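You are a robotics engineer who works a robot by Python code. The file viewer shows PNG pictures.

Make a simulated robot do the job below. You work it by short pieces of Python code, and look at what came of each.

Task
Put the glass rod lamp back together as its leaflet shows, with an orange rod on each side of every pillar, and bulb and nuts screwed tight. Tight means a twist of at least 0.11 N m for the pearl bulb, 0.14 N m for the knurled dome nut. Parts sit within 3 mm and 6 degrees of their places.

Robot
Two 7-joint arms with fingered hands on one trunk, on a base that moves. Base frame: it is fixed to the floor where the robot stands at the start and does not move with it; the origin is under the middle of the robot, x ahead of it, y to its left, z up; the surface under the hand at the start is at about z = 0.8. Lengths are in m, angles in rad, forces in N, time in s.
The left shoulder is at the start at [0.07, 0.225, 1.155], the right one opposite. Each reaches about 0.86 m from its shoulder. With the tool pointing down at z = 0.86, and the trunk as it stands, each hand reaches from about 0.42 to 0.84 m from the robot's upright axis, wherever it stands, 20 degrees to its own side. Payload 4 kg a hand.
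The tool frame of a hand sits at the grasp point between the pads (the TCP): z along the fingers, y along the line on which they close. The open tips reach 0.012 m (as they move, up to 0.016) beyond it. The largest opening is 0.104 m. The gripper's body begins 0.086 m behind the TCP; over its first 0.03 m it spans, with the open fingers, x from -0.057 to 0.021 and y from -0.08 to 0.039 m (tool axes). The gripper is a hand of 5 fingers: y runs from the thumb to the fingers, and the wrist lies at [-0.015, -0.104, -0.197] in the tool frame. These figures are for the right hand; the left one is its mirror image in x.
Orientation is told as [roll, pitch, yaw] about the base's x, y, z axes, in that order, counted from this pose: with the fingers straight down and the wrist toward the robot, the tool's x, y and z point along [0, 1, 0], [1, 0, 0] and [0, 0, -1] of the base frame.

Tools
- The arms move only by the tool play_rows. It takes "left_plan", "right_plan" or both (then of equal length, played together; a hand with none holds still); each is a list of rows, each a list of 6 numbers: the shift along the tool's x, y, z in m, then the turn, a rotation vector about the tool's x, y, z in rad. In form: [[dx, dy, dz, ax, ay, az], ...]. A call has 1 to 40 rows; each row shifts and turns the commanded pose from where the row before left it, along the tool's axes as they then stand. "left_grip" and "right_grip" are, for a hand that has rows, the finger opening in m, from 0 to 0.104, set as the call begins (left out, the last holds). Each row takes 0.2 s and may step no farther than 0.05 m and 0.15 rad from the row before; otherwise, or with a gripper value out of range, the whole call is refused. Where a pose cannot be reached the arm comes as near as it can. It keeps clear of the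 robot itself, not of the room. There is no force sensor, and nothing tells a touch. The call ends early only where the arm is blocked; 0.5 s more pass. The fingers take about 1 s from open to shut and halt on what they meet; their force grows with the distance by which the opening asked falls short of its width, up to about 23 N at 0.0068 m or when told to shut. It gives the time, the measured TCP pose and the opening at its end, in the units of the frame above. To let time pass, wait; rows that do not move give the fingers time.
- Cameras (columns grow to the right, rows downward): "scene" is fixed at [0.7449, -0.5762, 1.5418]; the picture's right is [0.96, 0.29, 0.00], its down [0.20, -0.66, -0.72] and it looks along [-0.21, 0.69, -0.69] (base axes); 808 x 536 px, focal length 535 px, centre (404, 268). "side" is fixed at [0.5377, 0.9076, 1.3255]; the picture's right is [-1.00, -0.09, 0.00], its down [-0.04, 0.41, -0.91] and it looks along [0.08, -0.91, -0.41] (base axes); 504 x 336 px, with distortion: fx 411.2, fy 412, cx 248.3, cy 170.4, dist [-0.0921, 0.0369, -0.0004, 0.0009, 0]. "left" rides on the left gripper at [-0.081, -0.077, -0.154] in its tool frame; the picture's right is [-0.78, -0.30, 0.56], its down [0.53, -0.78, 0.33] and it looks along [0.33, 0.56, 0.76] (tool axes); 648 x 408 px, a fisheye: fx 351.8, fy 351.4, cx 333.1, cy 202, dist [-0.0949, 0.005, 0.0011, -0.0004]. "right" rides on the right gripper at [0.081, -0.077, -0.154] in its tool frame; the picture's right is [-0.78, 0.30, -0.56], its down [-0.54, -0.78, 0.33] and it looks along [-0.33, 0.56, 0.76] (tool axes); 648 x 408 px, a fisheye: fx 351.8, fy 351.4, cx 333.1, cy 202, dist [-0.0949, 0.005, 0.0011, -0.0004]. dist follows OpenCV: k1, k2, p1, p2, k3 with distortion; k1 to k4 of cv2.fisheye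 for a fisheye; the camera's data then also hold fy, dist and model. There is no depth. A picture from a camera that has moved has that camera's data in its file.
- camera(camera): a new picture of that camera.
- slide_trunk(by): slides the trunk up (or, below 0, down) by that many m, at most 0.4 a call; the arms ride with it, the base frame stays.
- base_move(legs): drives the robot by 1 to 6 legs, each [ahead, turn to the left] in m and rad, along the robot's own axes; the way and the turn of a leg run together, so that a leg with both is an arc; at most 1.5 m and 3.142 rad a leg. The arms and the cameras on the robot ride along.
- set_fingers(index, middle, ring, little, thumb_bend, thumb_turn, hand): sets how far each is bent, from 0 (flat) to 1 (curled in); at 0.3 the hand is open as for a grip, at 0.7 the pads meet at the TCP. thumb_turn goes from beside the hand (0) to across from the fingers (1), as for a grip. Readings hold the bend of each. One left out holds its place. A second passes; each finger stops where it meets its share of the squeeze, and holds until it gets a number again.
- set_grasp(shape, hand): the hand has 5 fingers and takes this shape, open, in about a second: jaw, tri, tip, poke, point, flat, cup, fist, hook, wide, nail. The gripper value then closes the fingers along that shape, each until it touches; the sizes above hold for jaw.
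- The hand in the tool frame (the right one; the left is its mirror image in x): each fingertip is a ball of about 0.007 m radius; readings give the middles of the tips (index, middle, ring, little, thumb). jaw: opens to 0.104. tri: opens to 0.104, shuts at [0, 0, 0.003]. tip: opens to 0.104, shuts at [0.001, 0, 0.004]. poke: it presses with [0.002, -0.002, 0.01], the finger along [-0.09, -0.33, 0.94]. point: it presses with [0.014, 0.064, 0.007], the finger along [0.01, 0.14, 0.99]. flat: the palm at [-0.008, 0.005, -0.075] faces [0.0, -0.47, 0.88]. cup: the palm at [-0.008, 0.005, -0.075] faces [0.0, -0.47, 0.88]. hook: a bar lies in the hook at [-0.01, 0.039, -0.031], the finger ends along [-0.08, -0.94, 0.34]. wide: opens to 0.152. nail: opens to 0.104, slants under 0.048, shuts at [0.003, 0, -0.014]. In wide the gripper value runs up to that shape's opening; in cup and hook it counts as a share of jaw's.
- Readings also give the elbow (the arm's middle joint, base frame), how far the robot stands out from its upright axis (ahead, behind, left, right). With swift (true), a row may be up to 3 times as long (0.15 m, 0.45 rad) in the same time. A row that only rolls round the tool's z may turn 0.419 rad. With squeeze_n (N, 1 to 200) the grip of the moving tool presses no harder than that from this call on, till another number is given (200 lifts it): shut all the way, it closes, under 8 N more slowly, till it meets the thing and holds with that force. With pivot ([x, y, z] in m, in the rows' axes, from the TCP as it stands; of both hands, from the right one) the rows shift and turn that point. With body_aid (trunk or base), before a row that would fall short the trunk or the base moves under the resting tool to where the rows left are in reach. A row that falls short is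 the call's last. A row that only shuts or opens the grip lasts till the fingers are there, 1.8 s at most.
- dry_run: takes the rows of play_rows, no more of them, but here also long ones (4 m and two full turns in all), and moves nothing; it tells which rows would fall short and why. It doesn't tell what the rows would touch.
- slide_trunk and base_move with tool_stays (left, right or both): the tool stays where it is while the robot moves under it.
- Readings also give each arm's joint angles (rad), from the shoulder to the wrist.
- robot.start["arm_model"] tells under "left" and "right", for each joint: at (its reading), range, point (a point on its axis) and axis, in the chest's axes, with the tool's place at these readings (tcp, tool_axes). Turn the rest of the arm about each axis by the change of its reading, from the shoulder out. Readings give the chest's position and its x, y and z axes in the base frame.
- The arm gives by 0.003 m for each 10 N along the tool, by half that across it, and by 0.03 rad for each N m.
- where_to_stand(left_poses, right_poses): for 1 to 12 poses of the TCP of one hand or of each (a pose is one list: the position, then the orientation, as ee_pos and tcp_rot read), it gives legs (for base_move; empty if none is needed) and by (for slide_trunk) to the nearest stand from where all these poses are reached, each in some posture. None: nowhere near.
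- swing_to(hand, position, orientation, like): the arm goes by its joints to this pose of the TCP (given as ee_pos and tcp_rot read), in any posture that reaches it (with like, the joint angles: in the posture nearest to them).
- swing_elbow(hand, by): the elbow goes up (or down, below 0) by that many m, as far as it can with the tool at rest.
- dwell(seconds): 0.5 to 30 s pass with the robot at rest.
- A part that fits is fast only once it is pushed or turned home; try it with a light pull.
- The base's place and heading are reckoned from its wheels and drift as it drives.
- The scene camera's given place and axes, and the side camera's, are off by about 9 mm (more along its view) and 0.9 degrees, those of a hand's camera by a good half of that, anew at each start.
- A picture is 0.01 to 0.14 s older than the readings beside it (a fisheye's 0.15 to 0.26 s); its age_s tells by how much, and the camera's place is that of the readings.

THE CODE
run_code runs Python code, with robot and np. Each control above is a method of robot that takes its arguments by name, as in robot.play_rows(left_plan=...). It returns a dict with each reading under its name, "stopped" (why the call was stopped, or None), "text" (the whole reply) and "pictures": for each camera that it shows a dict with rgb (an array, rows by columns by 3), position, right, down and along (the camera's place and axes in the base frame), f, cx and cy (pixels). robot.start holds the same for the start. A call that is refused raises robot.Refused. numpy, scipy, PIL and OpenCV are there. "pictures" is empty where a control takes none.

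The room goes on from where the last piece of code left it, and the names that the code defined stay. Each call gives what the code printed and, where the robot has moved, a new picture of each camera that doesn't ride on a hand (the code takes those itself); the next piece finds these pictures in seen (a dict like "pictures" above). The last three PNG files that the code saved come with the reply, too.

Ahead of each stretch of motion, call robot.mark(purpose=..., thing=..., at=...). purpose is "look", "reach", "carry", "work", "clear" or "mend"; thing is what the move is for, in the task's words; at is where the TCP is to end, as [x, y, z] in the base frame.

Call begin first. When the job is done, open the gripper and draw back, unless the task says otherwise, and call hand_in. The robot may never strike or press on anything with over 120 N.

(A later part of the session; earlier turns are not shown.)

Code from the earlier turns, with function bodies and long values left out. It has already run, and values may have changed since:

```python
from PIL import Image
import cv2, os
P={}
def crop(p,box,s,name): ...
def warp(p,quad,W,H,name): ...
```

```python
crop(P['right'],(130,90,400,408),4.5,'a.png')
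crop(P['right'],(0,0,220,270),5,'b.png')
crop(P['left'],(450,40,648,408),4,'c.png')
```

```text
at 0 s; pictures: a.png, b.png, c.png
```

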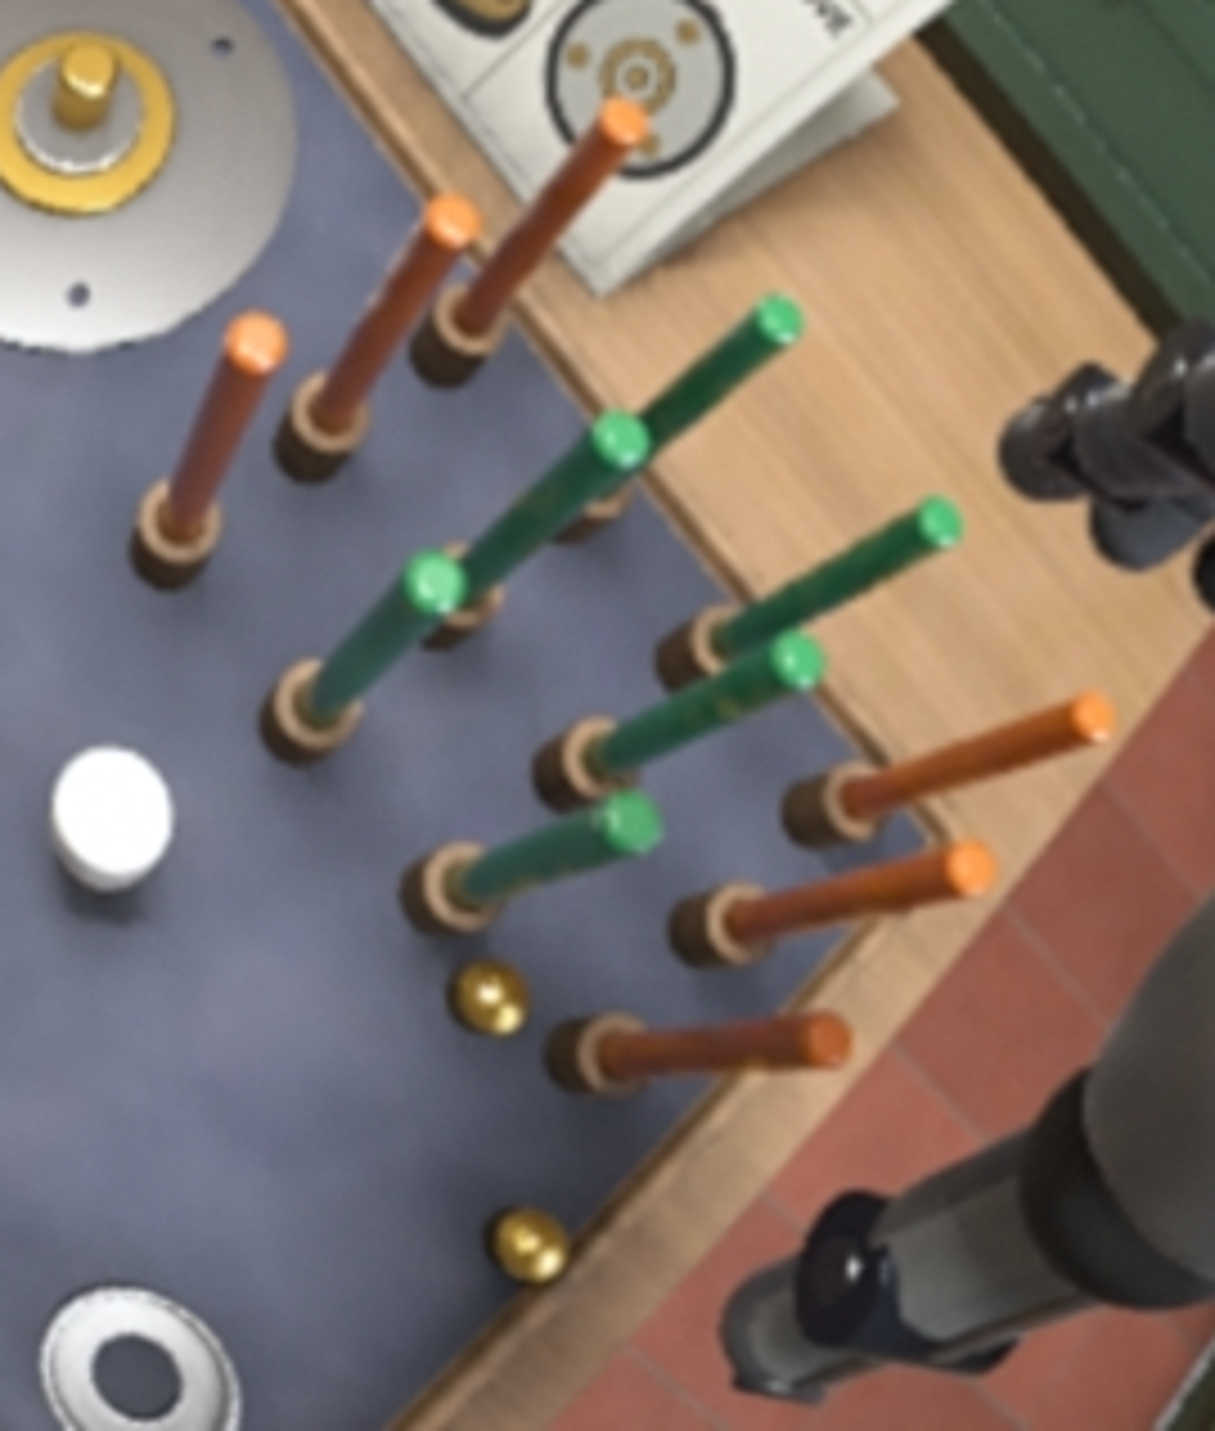

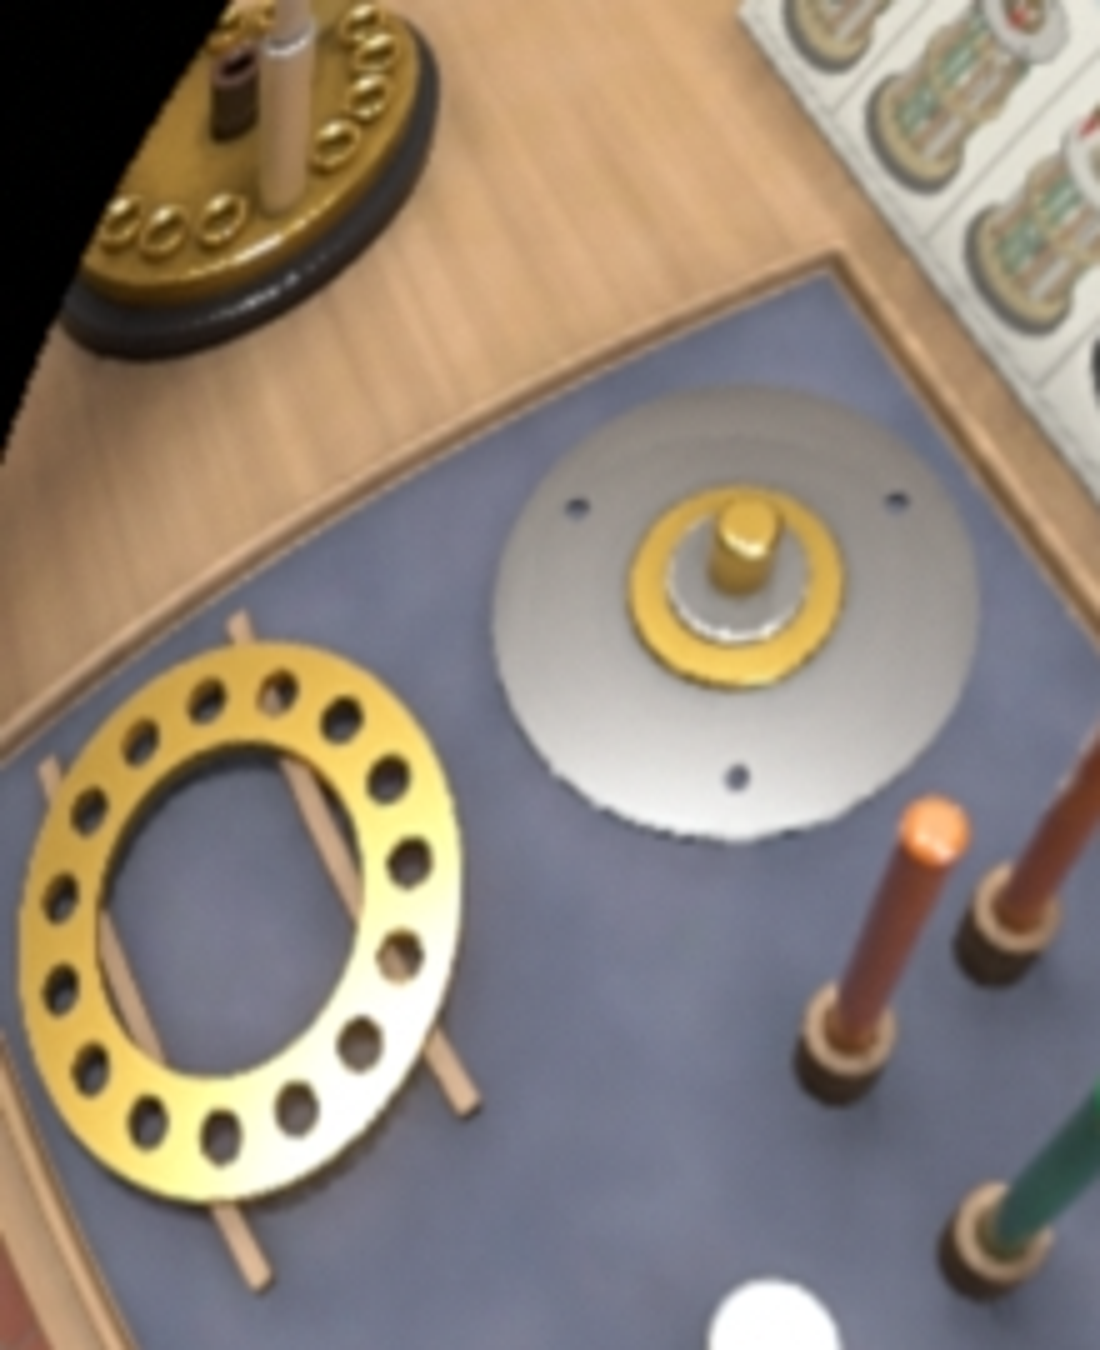

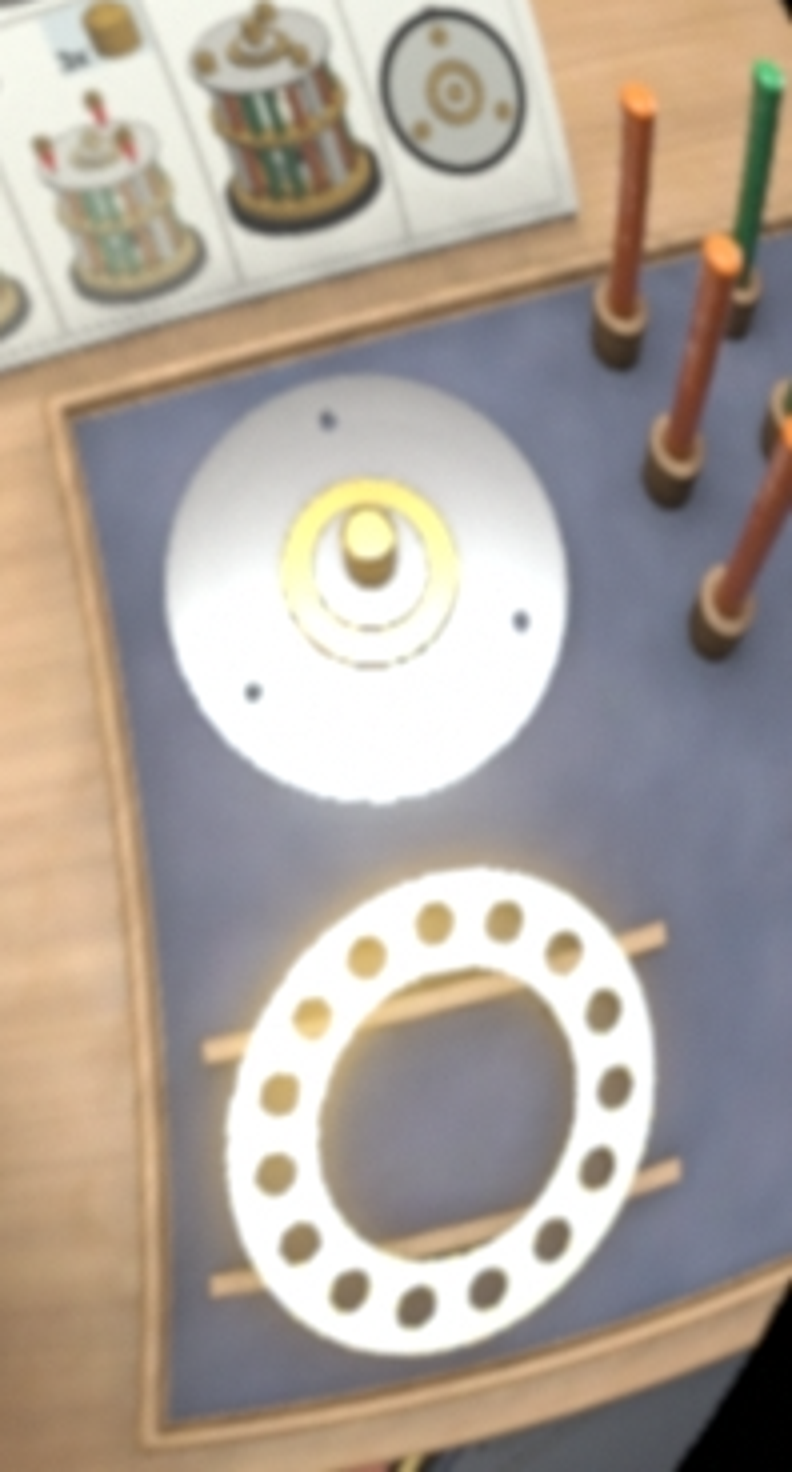

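```python
lib = r'''
import numpy as np, cv2, pickle
from PIL import Image, ImageDraw
from scipy.spatial.transform import Rotation as Rot
from scipy.optimize import least_squares
R0=np.array([[0,1,0],[1,0,0],[0,0,-1.]]).T
def rpy2R(r): return Rot.from_euler('xyz',r).as_matrix()@R0
def R2rpy(R): return Rot.from_matrix(R@R0.T).as_euler('xyz')
def rv(v): return Rot.from_rotvec(v).as_matrix()
def camR(p):
    R=np.array([p['right'],p['down'],p['along']]).T
    u,s,vt=np.linalg.svd(R); return u@vt
def pose_of(p,d):
    R=camR(p); return p['position']+R@d[:3], R@rv(d[3:6])
def proj_c(p,X):
    X=np.atleast_2d(X); x=X[:,0]/X[:,2]; y=X[:,1]/X[:,2]
    m=p.get('model'); fx=p['f']; fy=p.get('fy',fx)
    if m=='fisheye':
        r=np.hypot(X[:,0],X[:,1])+1e-12; t=np.arctan2(r,X[:,2]); k=p['dist']
        td=t*(1+k[0]*t**2+k[1]*t**4+k[2]*t**6+k[3]*t**8); x=X[:,0]/r*td; y=X[:,1]/r*td
    elif m=='radial':
        k1,k2,p1,p2,k3=p['dist']; r2=x*x+y*y; s=1+k1*r2+k2*r2**2+k3*r2**3
        x,y=x*s+2*p1*x*y+p2*(r2+2*x*x), y*s+p1*(r2+2*y*y)+2*p2*x*y
    return np.c_[fx*x+p['cx'],fy*y+p['cy']]
def proj(p,X,d):
    c,R=pose_of(p,d); return proj_c(p,(np.atleast_2d(X)-c)@R)
def ray(p,uv,d):
    c,R=pose_of(p,d); fx=p['f']; fy=p.get('fy',fx)
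    x=(uv[0]-p['cx'])/fx; y=(uv[1]-p['cy'])/fy; m=p.get('model')
    if m=='fisheye':
        td=np.hypot(x,y)+1e-12; t=td; k=p['dist']
        for i in range(30): t=td/(1+k[0]*t**2+k[1]*t**4+k[2]*t**6+k[3]*t**8)
        v=np.array([x/td*np.sin(t),y/td*np.sin(t),np.cos(t)])
    elif m=='radial':
        q=cv2.undistortPoints(np.array([[[x,y]]],float),np.eye(3),p['dist'])[0,0]; v=np.array([q[0],q[1],1])
    else: v=np.array([x,y,1.])
    v=R@v; return c,v/np.linalg.norm(v)
def onz(p,uv,d,z):
    c,v=ray(p,uv,d); return c+v*(z-c[2])/v[2]
def tri(rays):
    A=np.zeros((3,3)); b=np.zeros(3)
    for c,v in rays:
        M=np.eye(3)-np.outer(v,v); A+=M; b+=M@c
    return np.linalg.solve(A,b)
'''
open('lib.py','w').write(lib); exec(lib)
def C(x0,y0,s): return lambda u,v:(x0+u/s,y0+v/s)
sa,sb,sc=C(430,125,8),C(180,320,5),C(300,235,6)
da,db=C(135,185,8),C(190,105,7)
ra,rb=C(130,90,4.5),C(0,0,5)
la,lc=C(240,200,7),C(450,40,4)
V={k+'0':dict(P[k],cam=k) for k in P}
OBS=[]
def add(view,f,d,w=1.0):
    for k,uv in d.items(): OBS.append((view,k,np.array(f(*uv)),w))
add('scene0',sc,dict(O00=(455,480),O01=(648,598),O02=(857,727),Ha=(936,449),Hb=(719,673),Hc=(1107,721),knob=(929,533)))
add('scene0',sb,dict(G10=(826,115),G11=(990,222),G12=(1166,343),G20=(655,265),G21=(821,388),G22=(1003,520),O30=(465,437),O31=(636,572),O32=(817,721)))
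add('side0',db,dict(O00=(606,279),O01=(461,257),O02=(322,236),G10=(673,226),G11=(534,207),G12=(397,187),G20=(730,177),G21=(595,159),G22=(465,141),O30=(783,133),O31=(652,118),O32=(526,100),Ha=(319,852),Hb=(455,711),knob=(309,673)))
add('right0',ra,dict(O00=(256,343),O01=(453,220),O02=(624,121),G10=(436,581),G11=(621,438),G12=(778,319),G20=(633,822),G21=(798,659),G22=(938,520),O30=(826,1040),O31=(969,868),O32=(1093,717)))
add('right0',rb,dict(Ha=(577,507),Hb=(737,777),Hc=(897,499),knob=(749,523),sock=(236,66),PAm=(288,38)))
add('left0',lc,dict(O02=(638,101),O01=(723,255),G12=(768,77),Ha=(253,692),Hb=(521,621),Hc=(328,420),knob=(369,532)))
rs=[(622,264),(618,323),(581,379),(513,420),(426,436),(340,426),(270,391),(229,340),(224,279),(249,224),(305,180),(379,156),(461,152),(533,171),(592,211)]
rr=[(278,692),(342,718),(389,778),(409,863),(400,955),(360,1043),(297,1108),(221,1136),(148,1121),(91,1069),(61,989),(61,897),(89,811),(141,741),(207,700)]
rl=[(313,1017),(367,957),(434,922),(505,920),(564,952),(603,1010),(615,1086),(597,1167),(552,1239),(488,1288),(416,1306),(350,1291),(300,1242),(276,1173),(280,1094)]
rd=[(650,894),(629,851),(643,811),(685,779),(748,762),(823,759),(900,771),(963,796),(1006,833),(1018,876),(995,917),(941,947),(864,961),(778,955),(703,930)]
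for v,f,L in [('scene0',sc,rs),('right0',rb,rr),('left0',lc,rl),('side0',db,rd)]:
    add(v,f,{f'R{i}':L[i] for i in range(15)})
add('scene0',sa,dict(PAt=(517,348),PBt=(461,103),PCt=(888,220),PAu=(511,416),PBu=(455,166),PCu=(877,287),PAm=(474,657),PBm=(424,405),PCm=(826,528),sock=(551,682)))
add('side0',da,dict(PAt=(630,70),PBt=(710,325),PCt=(195,240),PAu=(633,140),PBu=(714,402),PCu=(204,317),PAm=(642,415),PBm=(727,707),PCm=(238,605),sock=(550,750)))
add('left0',la,dict(PAt=(585,343),PAu=(657,366),PAm=(882,448),PCt=(128,203),PCu=(195,231),PCm=(440,322),sock=(732,582)))
cams=['scene','side','left','right']
SIG={'scene':[.005,.005,.009,.009,.009,.009],'side':[.005,.005,.009,.009,.009,.009],'left':[.003,.003,.005,.005,.005,.005],'right':[.003,.003,.005,.005,.005,.005]}
D={c:np.zeros(6) for c in cams}
def BA():
    names=sorted({o[1] for o in OBS})
    X0=np.array([tri([ray(V[o[0]],o[2],D[V[o[0]]['cam']]) for o in OBS if o[1]==n]) for n in names])
    idx={n:i for i,n in enumerate(names)}
    byv={}
    for o in OBS: byv.setdefault(o[0],[]).append(o)
    groups=[[n for n in names if n[0] in 'OG' and len(n)==3],[n for n in names if n[0]=='R'],['Ha','Hb','Hc'],['PAt','PBt','PCt'],['PAu','PBu','PCu'],['PAm','PBm','PCm']]
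    def res(x):
        d={c:x[6*i:6*i+6] for i,c in enumerate(cams)}; X=x[24:].reshape(-1,3); r=[]
        for v,L in byv.items():
            r.append(((proj(V[v],X[[idx[o[1]] for o in L]],d[V[v]['cam']])-np.array([o[2] for o in L]))/0.3).ravel())
        for c in cams: r.append(d[c]/SIG[c])
        for g in groups:
            z=X[[idx[n] for n in g],2]; r.append((z-z.mean())/0.0003)
        for k in 'ABC':
            r.append((X[idx[f'P{k}t'],:2]-X[idx[f'P{k}m'],:2])/0.0003); r.append((X[idx[f'P{k}u'],:2]-X[idx[f'P{k}m'],:2])/0.0003)
        return np.concatenate(r)
    s=least_squares(res,np.r_[np.concatenate([D[c] for c in cams]),X0.ravel()],loss='soft_l1',x_scale=1e-3)
    for i,c in enumerate(cams): D[c]=s.x[6*i:6*i+6]
    X=s.x[24:].reshape(-1,3)
    print('rms',np.sqrt(np.mean(s.fun**2)))
    return {n:X[i] for n,i in idx.items()}
np.set_printoptions(precision=4,suppress=True,linewidth=160)
PT=BA()
for c in cams: print(c,D[c])
for n in PT: print(n,PT[n])
```

```text
rms 0.5468916178183331
scene [-0.0057 -0.0038 -0.0062  0.0017  0.0002 -0.0138]
side [-0.0016 -0.002  -0.0141  0.0009  0.0022  0.0064]
left [ 0.0031 -0.0013 -0.0017  0.0018 -0.0012  0.0025]
right [-0.0035 -0.0013  0.0043  0.0043 -0.0082 -0.0042]
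G10 [ 0.5278 -0.1527  0.9567]
G11 [ 0.5836 -0.174   0.9568]
G12 [ 0.6397 -0.1954  0.9563]
G20 [ 0.5038 -0.2146  0.957 ]
G21 [ 0.5598 -0.2357  0.9568]
G22 [ 0.6161 -0.2569  0.9566]
Ha [0.6427 0.0846 0.8131]
Hb [ 0.6028 -0.019   0.8131]
Hc [ 0.7129 -0.0017  0.8132]
O00 [ 0.5513 -0.0908  0.9567]
O01 [ 0.6074 -0.1123  0.9567]
O02 [ 0.6637 -0.1338  0.9566]
O30 [ 0.4799 -0.2763  0.9569]
O31 [ 0.536  -0.2971  0.9566]
O32 [ 0.592  -0.319   0.9567]
PAm [0.6559 0.281  0.9111]
PAt [0.6556 0.2812 1.0011]
PAu [0.6559 0.2809 0.9832]
PBm [0.6226 0.3858 0.9111]
PBt [0.6226 0.3857 1.0012]
PBu [0.6227 0.3857 0.9834]
PCm [0.731  0.3619 0.9112]
PCt [0.7309 0.3619 1.0012]
PCu [0.731  0.362  0.9832]
R0 [0.5299 0.1211 0.8246]
R1 [0.5369 0.0955 0.8247]
R10 [0.4188 0.1271 0.8245]
R11 [0.4377 0.1459 0.8246]
R12 [0.4628 0.1554 0.8246]
R13 [0.4894 0.1539 0.8246]
R14 [0.5131 0.1419 0.8246]
R2 [0.5329 0.0691 0.8246]
R3 [0.518  0.0463 0.8246]
R4 [0.4956 0.0322 0.8246]
R5 [0.4692 0.028  0.8246]
R6 [0.4434 0.0348 0.8246]
R7 [0.4227 0.0515 0.8246]
R8 [0.4106 0.0756 0.8247]
R9 [0.409  0.1021 0.8246]
knob [0.6528 0.021  0.8479]
sock [0.6694 0.3429 0.8619]
at 0 s; pictures: none, as the robot has not moved
```

```python
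S=robot.start
def tips(S,h):
    R=rpy2R(S[h+'_tcp_rot']); return np.array(S[h+'_ee_pos'])+np.array(S[h+'_fingertips'])@R.T
def circ(c,r,n=48,R=np.eye(3)):
    a=np.linspace(0,2*np.pi,n+1); return np.array(c)+np.c_[r*np.cos(a),r*np.sin(a),0*a]@R.T
def ball(p,c,r):
    v=np.array(c)-p['position']; v/=np.linalg.norm(v); a=np.cross(v,[0.1,0.2,1]); a/=np.linalg.norm(a); b=np.cross(v,a)
    return circ(c,r,24,np.array([a,b,v]).T)
def over(p,box,s,curves=(),pts=(),name=None,d=None,col=(255,0,0)):
    d=D[p['cam']] if d is None else d
    box=[int(b) for b in box]
    im=Image.fromarray(p['rgb']).crop(box); im=im.resize((int(im.width*s),int(im.height*s)),Image.BICUBIC); dr=ImageDraw.Draw(im)
    for cv in curves:
        uv=(proj(p,cv,d)-box[:2])*s; dr.line([tuple(x) for x in uv],fill=col,width=1)
    for X in pts:
        u,v=((proj(p,X,d)-box[:2])*s)[0]; dr.line([u-5,v,u+5,v],fill=(0,255,255)); dr.line([u,v-5,u,v+5],fill=(0,255,255))
    if name: im.save(name)
    return im
def around(p,X,w,h=None):
    h=h or w; u,v=proj(p,X,D[p['cam']])[0]; return (int(u-w/2),int(v-h/2),int(u-w/2)+w,int(v-h/2)+h)
def tile(ims,name,cols=None):
    cols=cols or len(ims); w=max(i.width for i in ims); h=max(i.height for i in ims); rows=(len(ims)+cols-1)//cols
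    o=Image.new('RGB',(w*cols,h*rows))
    for k,i in enumerate(ims): o.paste(i,((k%cols)*w,(k//cols)*h))
    o.save(name)
ims=[]
for v,h in [('scene0','left'),('scene0','right'),('side0','left'),('side0','right')]:
    p=V[v]; T=tips(S,h); ims.append(over(p,around(p,T[[0,4]].mean(0),120,90),6,[ball(p,t,.007) for t in T]))
tile(ims,'a.png',2)
ims=[]
for v,h in [('left0','left'),('right0','right')]:
    p=V[v]; T=tips(S,h); ims.append(over(p,around(p,T[[0,4]].mean(0),180,290),4,[ball(p,t,.007) for t in T]))
tile(ims,'b.png',2)
```

```text
at 0 s; pictures: a.png, b.png
```

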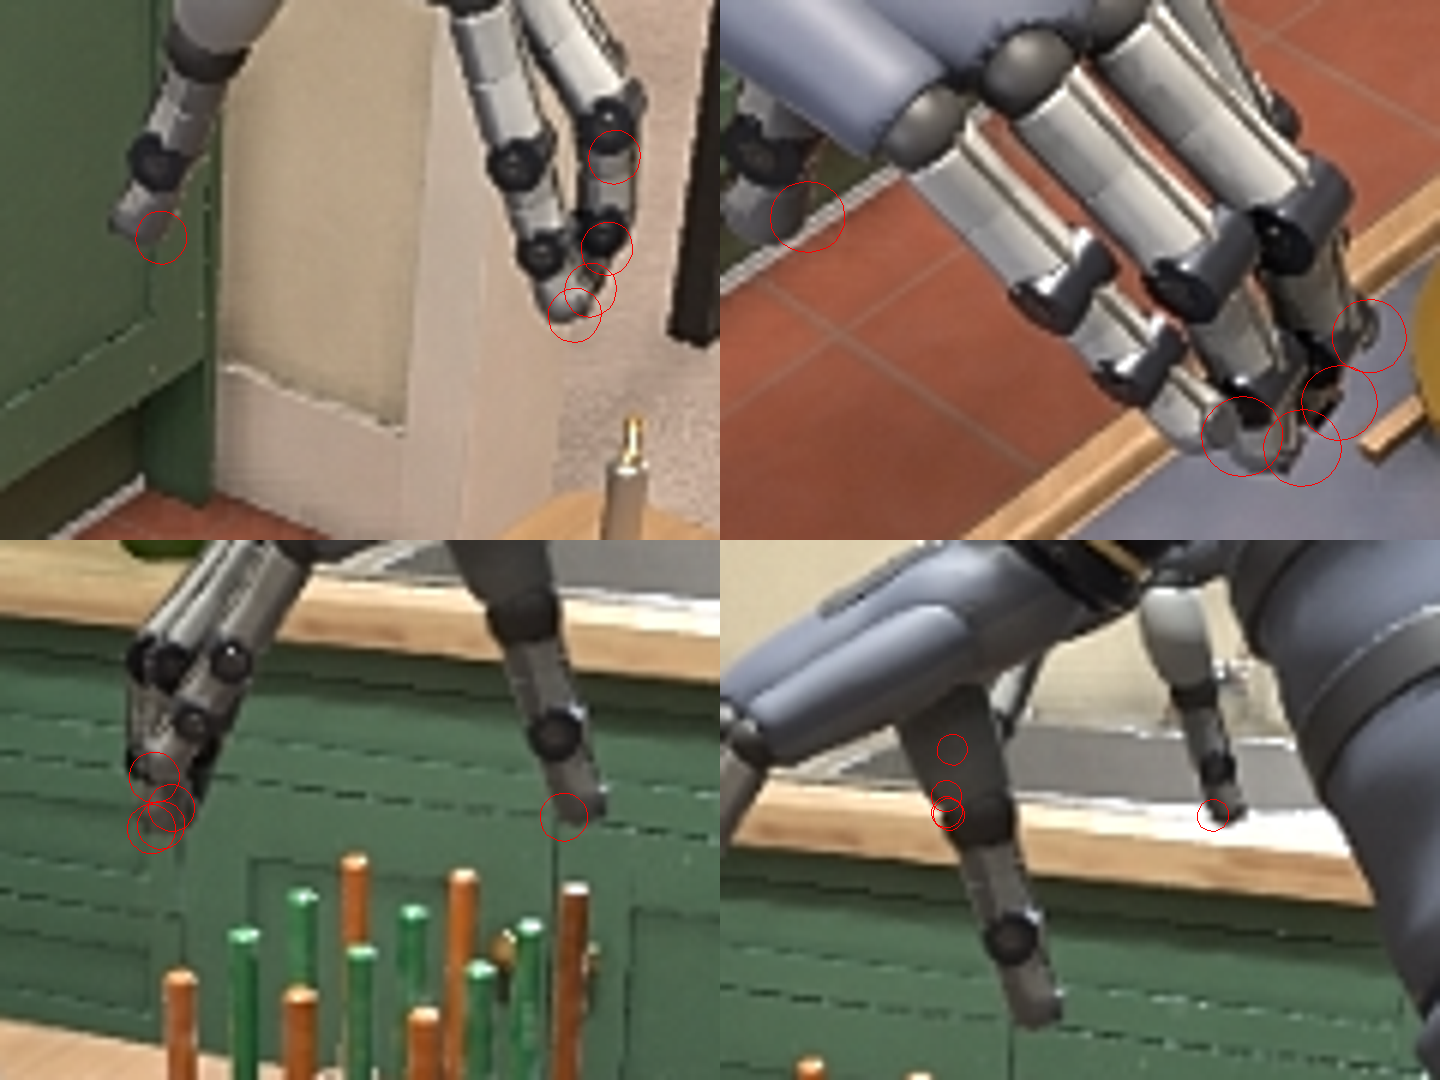

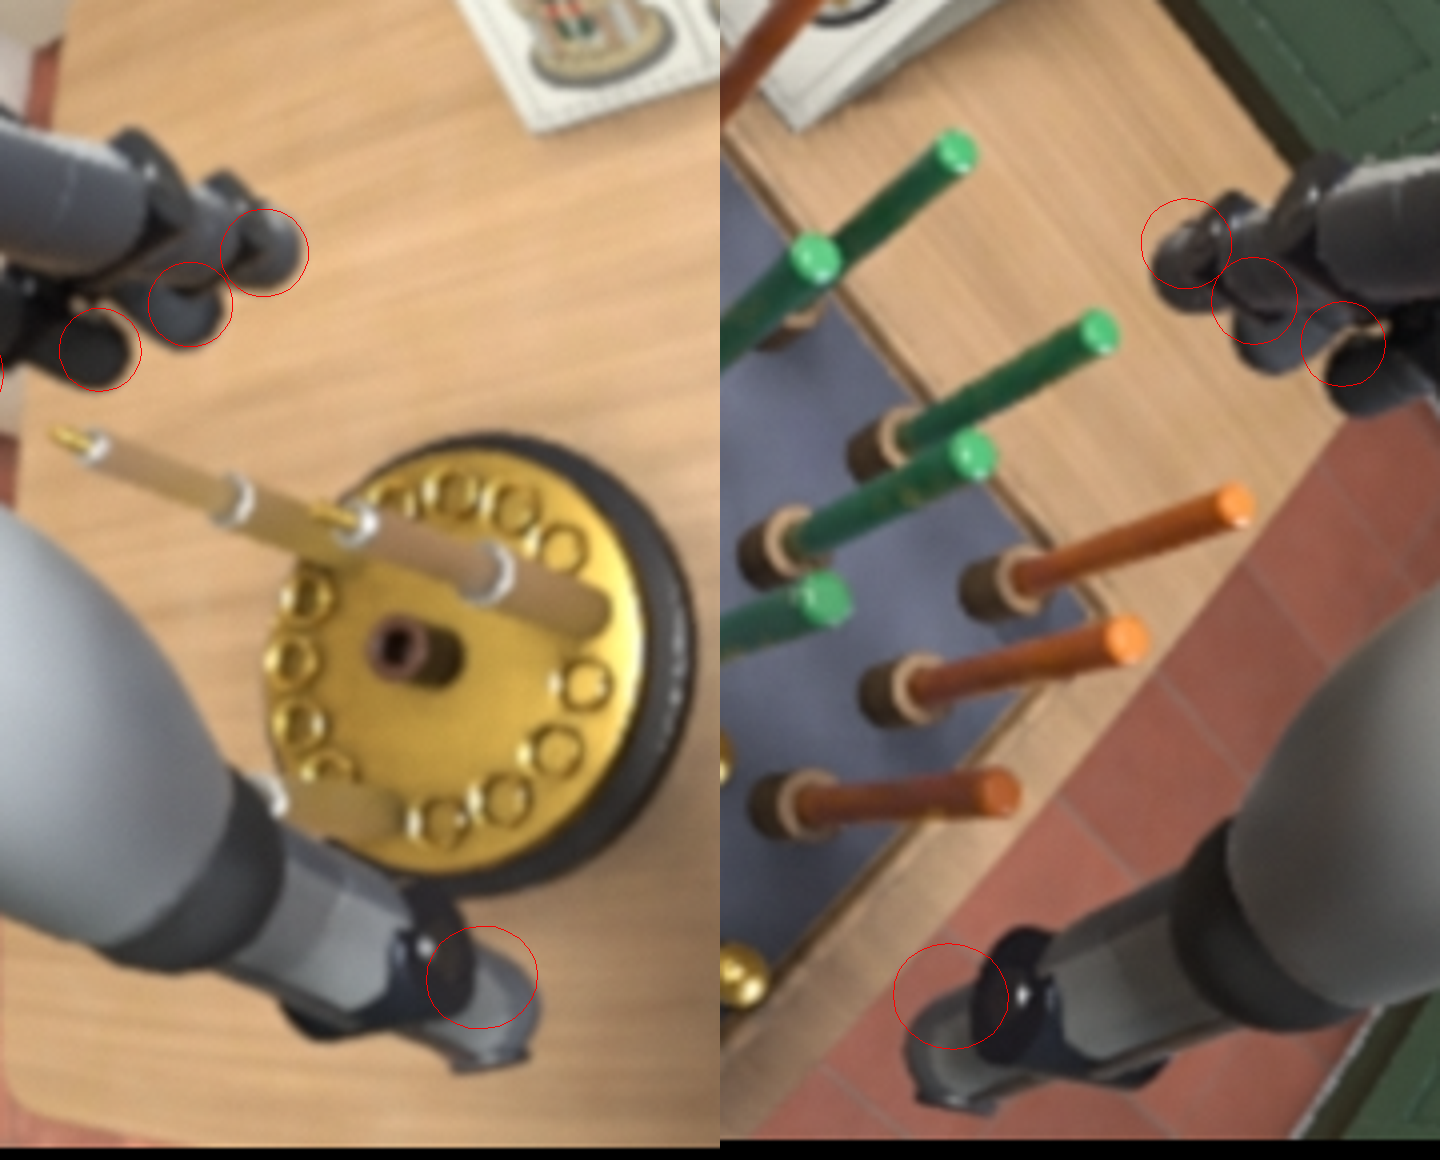

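```python
def T3(*L): return tri([ray(V[v],uv,D[V[v]['cam']]) for v,uv in L])
def Z(v,uv,z): return onz(V[v],uv,D[V[v]['cam']],z)
def fitn(X,n,ks):
    X=np.array(X)[:,:2]; ks=np.array(ks)
    f=lambda q:(np.c_[q[0]+q[2]*np.cos(q[3]+ks*2*np.pi/n),q[1]+q[2]*np.sin(q[3]+ks*2*np.pi/n)]-X).ravel()
    c=X.mean(0); s=least_squares(f,[c[0],c[1],np.linalg.norm(X[0]-c),np.arctan2(*(X[0]-c)[::-1])]); return s.x,np.abs(s.fun).max()
print('ring',fitn([PT[f'R{i}'] for i in range(15)],15,-np.arange(15)))
print('lid',fitn([PT[k] for k in['Ha','Hb','Hc']],3,[0,1,2]))
print('pillars',fitn([PT[k] for k in['PAt','PCt','PBt']],3,[0,1,2]))
print('cup rim',T3(('scene0',sb(212,290)),('side0',db(1158,503)),('right0',ra(141,1385))))
print('bulb top',T3(('scene0',sb(692,135)),('side0',db(835,440)),('right0',ra(113,812))))
print('nut1',T3(('scene0',sb(365,85)),('side0',db(1195,636)),('right0',(93.5,357))))
print('nut2',T3(('scene0',sb(336,650)),('side0',db(912,432)),('right0',ra(528,1245))))
print('nut3',T3(('scene0',sb(602,592)),('side0',db(770,466)),('right0',ra(490,997))))
print('cups',[T3(('scene0',sa(*a)),('side0',da(*b)),('left0',la(*c))) for a,b,c in [((541,900),(548,652),(1008,402)),((645,893),(443,678),(920,331)),((727,860),(352,725),(820,306))]])
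print('holder top',T3(('scene0',sb(848,940)),('right0',ra(850,800))),T3(('scene0',sb(1288,425)),('right0',ra(472,325)),('side0',db(326,520))))
print('tray corner felt',T3(('scene0',sc(420,42)),('side0',db(1020,1120)),('left0',lc(165,1425))))
print('stick ends',T3(('scene0',sc(686,213)),('side0',db(612,980)),('left0',lc(205,1052)),('right0',rb(235,615))))
print('leaflet corners',T3(('scene0',(724,209)),('side0',(50,136)),('left0',(290.5,7.5))),T3(('scene0',(470,443)),('side0',(219,183)),('left0',(594,93)),('right0',ra(597,293))),T3(('scene0',(615,403)),('side0',(169,91)),('right0',(412,35))))
print('table',[Z('scene0',uv,0.80) for uv in [(148,405),(250,535),(475,148),(752,255),(630,535),(365,235)]])
L=PT['sock'].copy()
cv=[circ([L[0],L[1],z],r) for z,r in [(0.803,.09),(0.82,.088),(0.835,.078),(0.862,.01),(0.862,.005),(.835,.01)]]
for k in 'ABC':
    c=PT[f'P{k}t']; cv+=[circ([c[0],c[1],z],r) for z,r in [(.835,.009),(.911,.009),(.911,.006),(.983,.006),(1.001,.0025)]]
q,_=fitn([PT[k] for k in['PAt','PCt','PBt']],3,[0,1,2])
for i in range(15):
    if i%5: cv.append(circ([q[0]+q[2]*np.cos(q[3]+i*2*np.pi/15),q[1]+q[2]*np.sin(q[3]+i*2*np.pi/15),.841],.008))
over(V['scene0'],(430,125,570,275),8,cv,name='a.png'); over(V['side0'],(135,185,275,336),8,cv,name='b.png')
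```

```text
ring (array([0.4727, 0.092 , 0.0642, 0.4705]), np.float64(0.00024481026402620176))
lid (array([0.6528, 0.0213, 0.0642, 1.7273]), np.float64(0.00013945111401547639))
pillars (array([ 0.6697,  0.343 ,  0.0637, -1.7913]), np.float64(0.00043671464817340855))
cup rim [ 0.3211 -0.1865  0.8289]
bulb top [ 0.4617 -0.1171  0.8815]
nut1 [ 0.3201 -0.0884  0.8173]
nut2 [ 0.4154 -0.2797  0.8178]
nut3 [ 0.4811 -0.2394  0.8172]
cups [array([0.6823, 0.2797, 0.8407]), array([0.7068, 0.2914, 0.8403]), array([0.7248, 0.3108, 0.8404])]
holder top [ 0.5921 -0.3185  0.8341] [ 0.6635 -0.1346  0.8344]
tray corner felt [0.4228 0.2204 0.8121]
stick ends [0.5409 0.1593 0.8163]
leaflet corners [1.0119 0.1733 1.0661] [ 0.7215 -0.1673  0.8064] [ 0.8642 -0.221   1.066 ]
table [array([ 0.2196, -0.2517,  0.8   ]), array([ 0.4715, -0.379 ,  0.8   ]), array([0.5566, 0.6772, 0.8   ]), array([1.1998, 0.4379, 0.8   ]), array([ 0.9552, -0.2272,  0.8   ]), array([0.4025, 0.2489, 0.8   ])]
at 0 s; pictures: a.png, b.png
```

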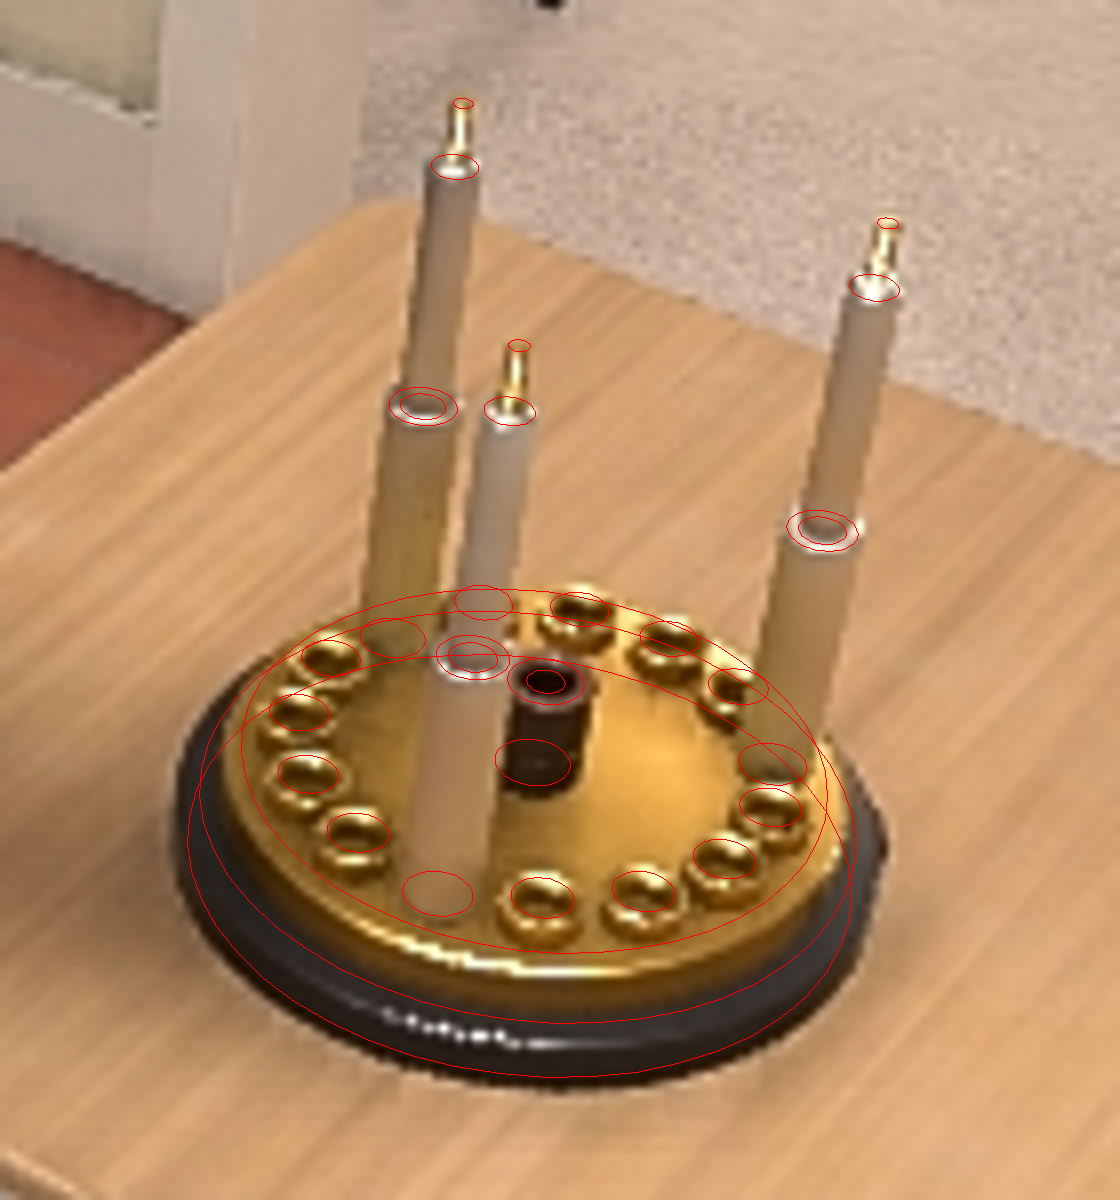

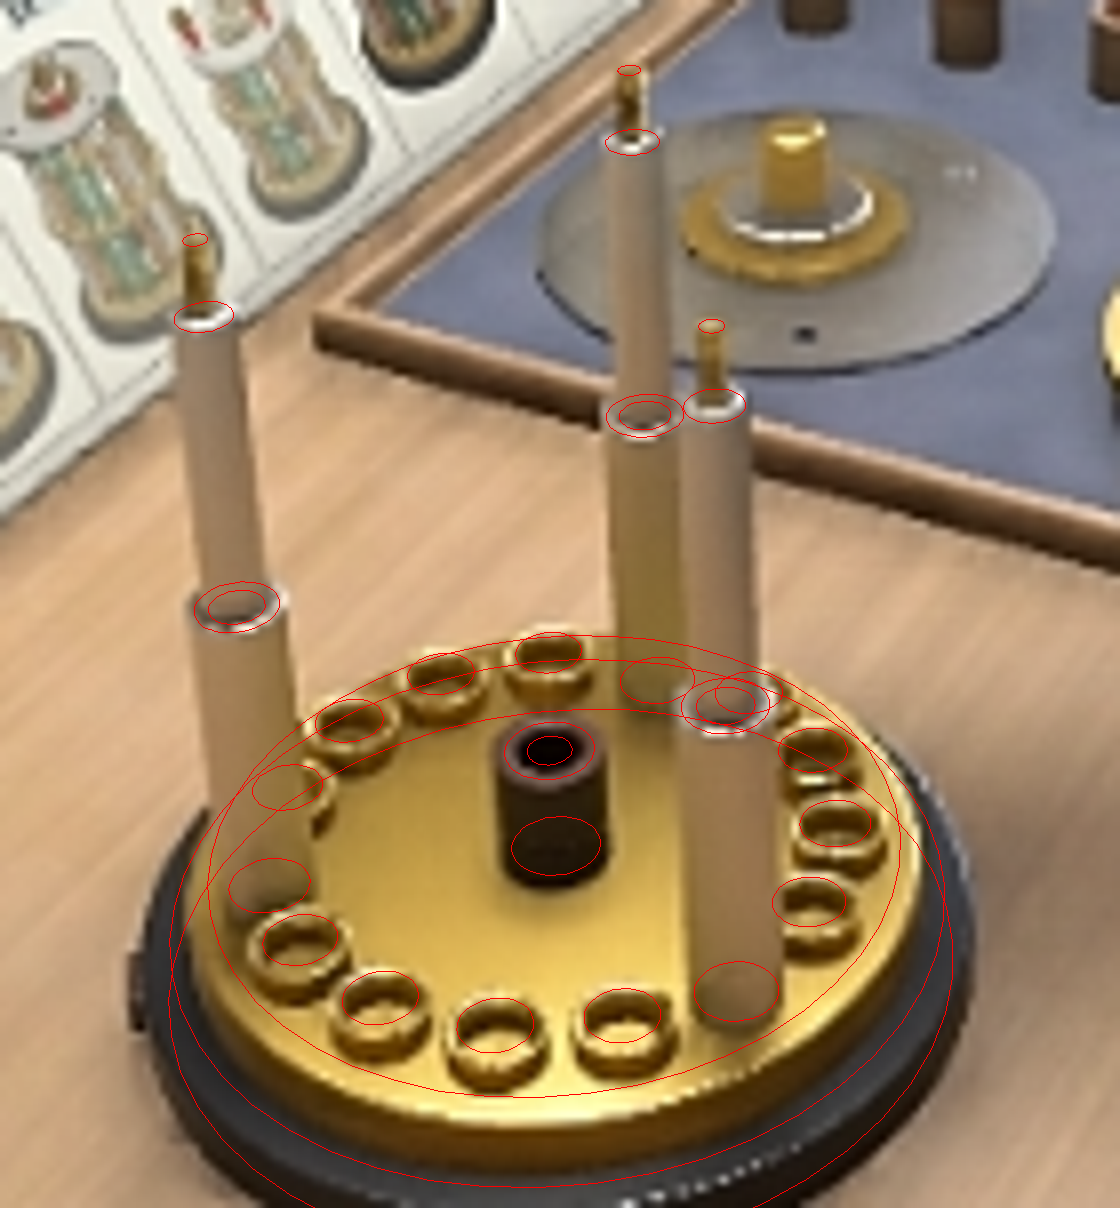

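```python
def cyl(c,prof): return [circ([c[0],c[1],z],r) for z,r in prof]
parts={'cup':([.3211,-.1865,.82],[(.829,.028),(.812,.026),(.815,.013)]),
'bulb':([.4617,-.1171,.85],[(.878,.015),(.85,.015),(.836,.007),(.826,.011),(.811,.011)]),
'nut1':([.3201,-.0884,.817],[(.811,.011),(.822,.011)]),
'nut2':([.4154,-.2797,.817],[(.811,.011),(.822,.011)]),
'rod':([.5513,-.0908,.88],[(.9567,.0065),(.834,.0125),(.811,.0125),(.834,.0075)]),
'knob':([.6528,.0213,.82],[(.848,.009),(.825,.009),(.825,.022),(.818,.033),(.813,.075)])}
ims=[]
for k in ['cup','bulb','nut1','nut2']:
    c,pr=parts[k]
    for v in ['scene0','side0','right0']:
        ims.append(over(V[v],around(V[v],c,48),8,cyl(c,pr)))
tile(ims,'a.png',3)
ims=[]
for k in ['rod','knob']:
    c,pr=parts[k]
    for v in ['scene0','side0','right0']:
        ims.append(over(V[v],around(V[v],c,100),5,cyl(c,pr)))
tile(ims,'b.png',3)
q=[0.4727,0.092,0.0642,0.4705]
cv=cyl(q,[(.8246,.08),(.8246,.048),(.8186,.08),(.8186,.048)])+[circ(PT[f'R{i}'],.0075) for i in range(15)]
tile([over(V[v],around(V[v],[q[0],q[1],.82],130),6,cv) for v in ['scene0','side0','right0','left0']],'c.png',2)
```

```text
at 0 s; pictures: a.png, b.png, c.png
```

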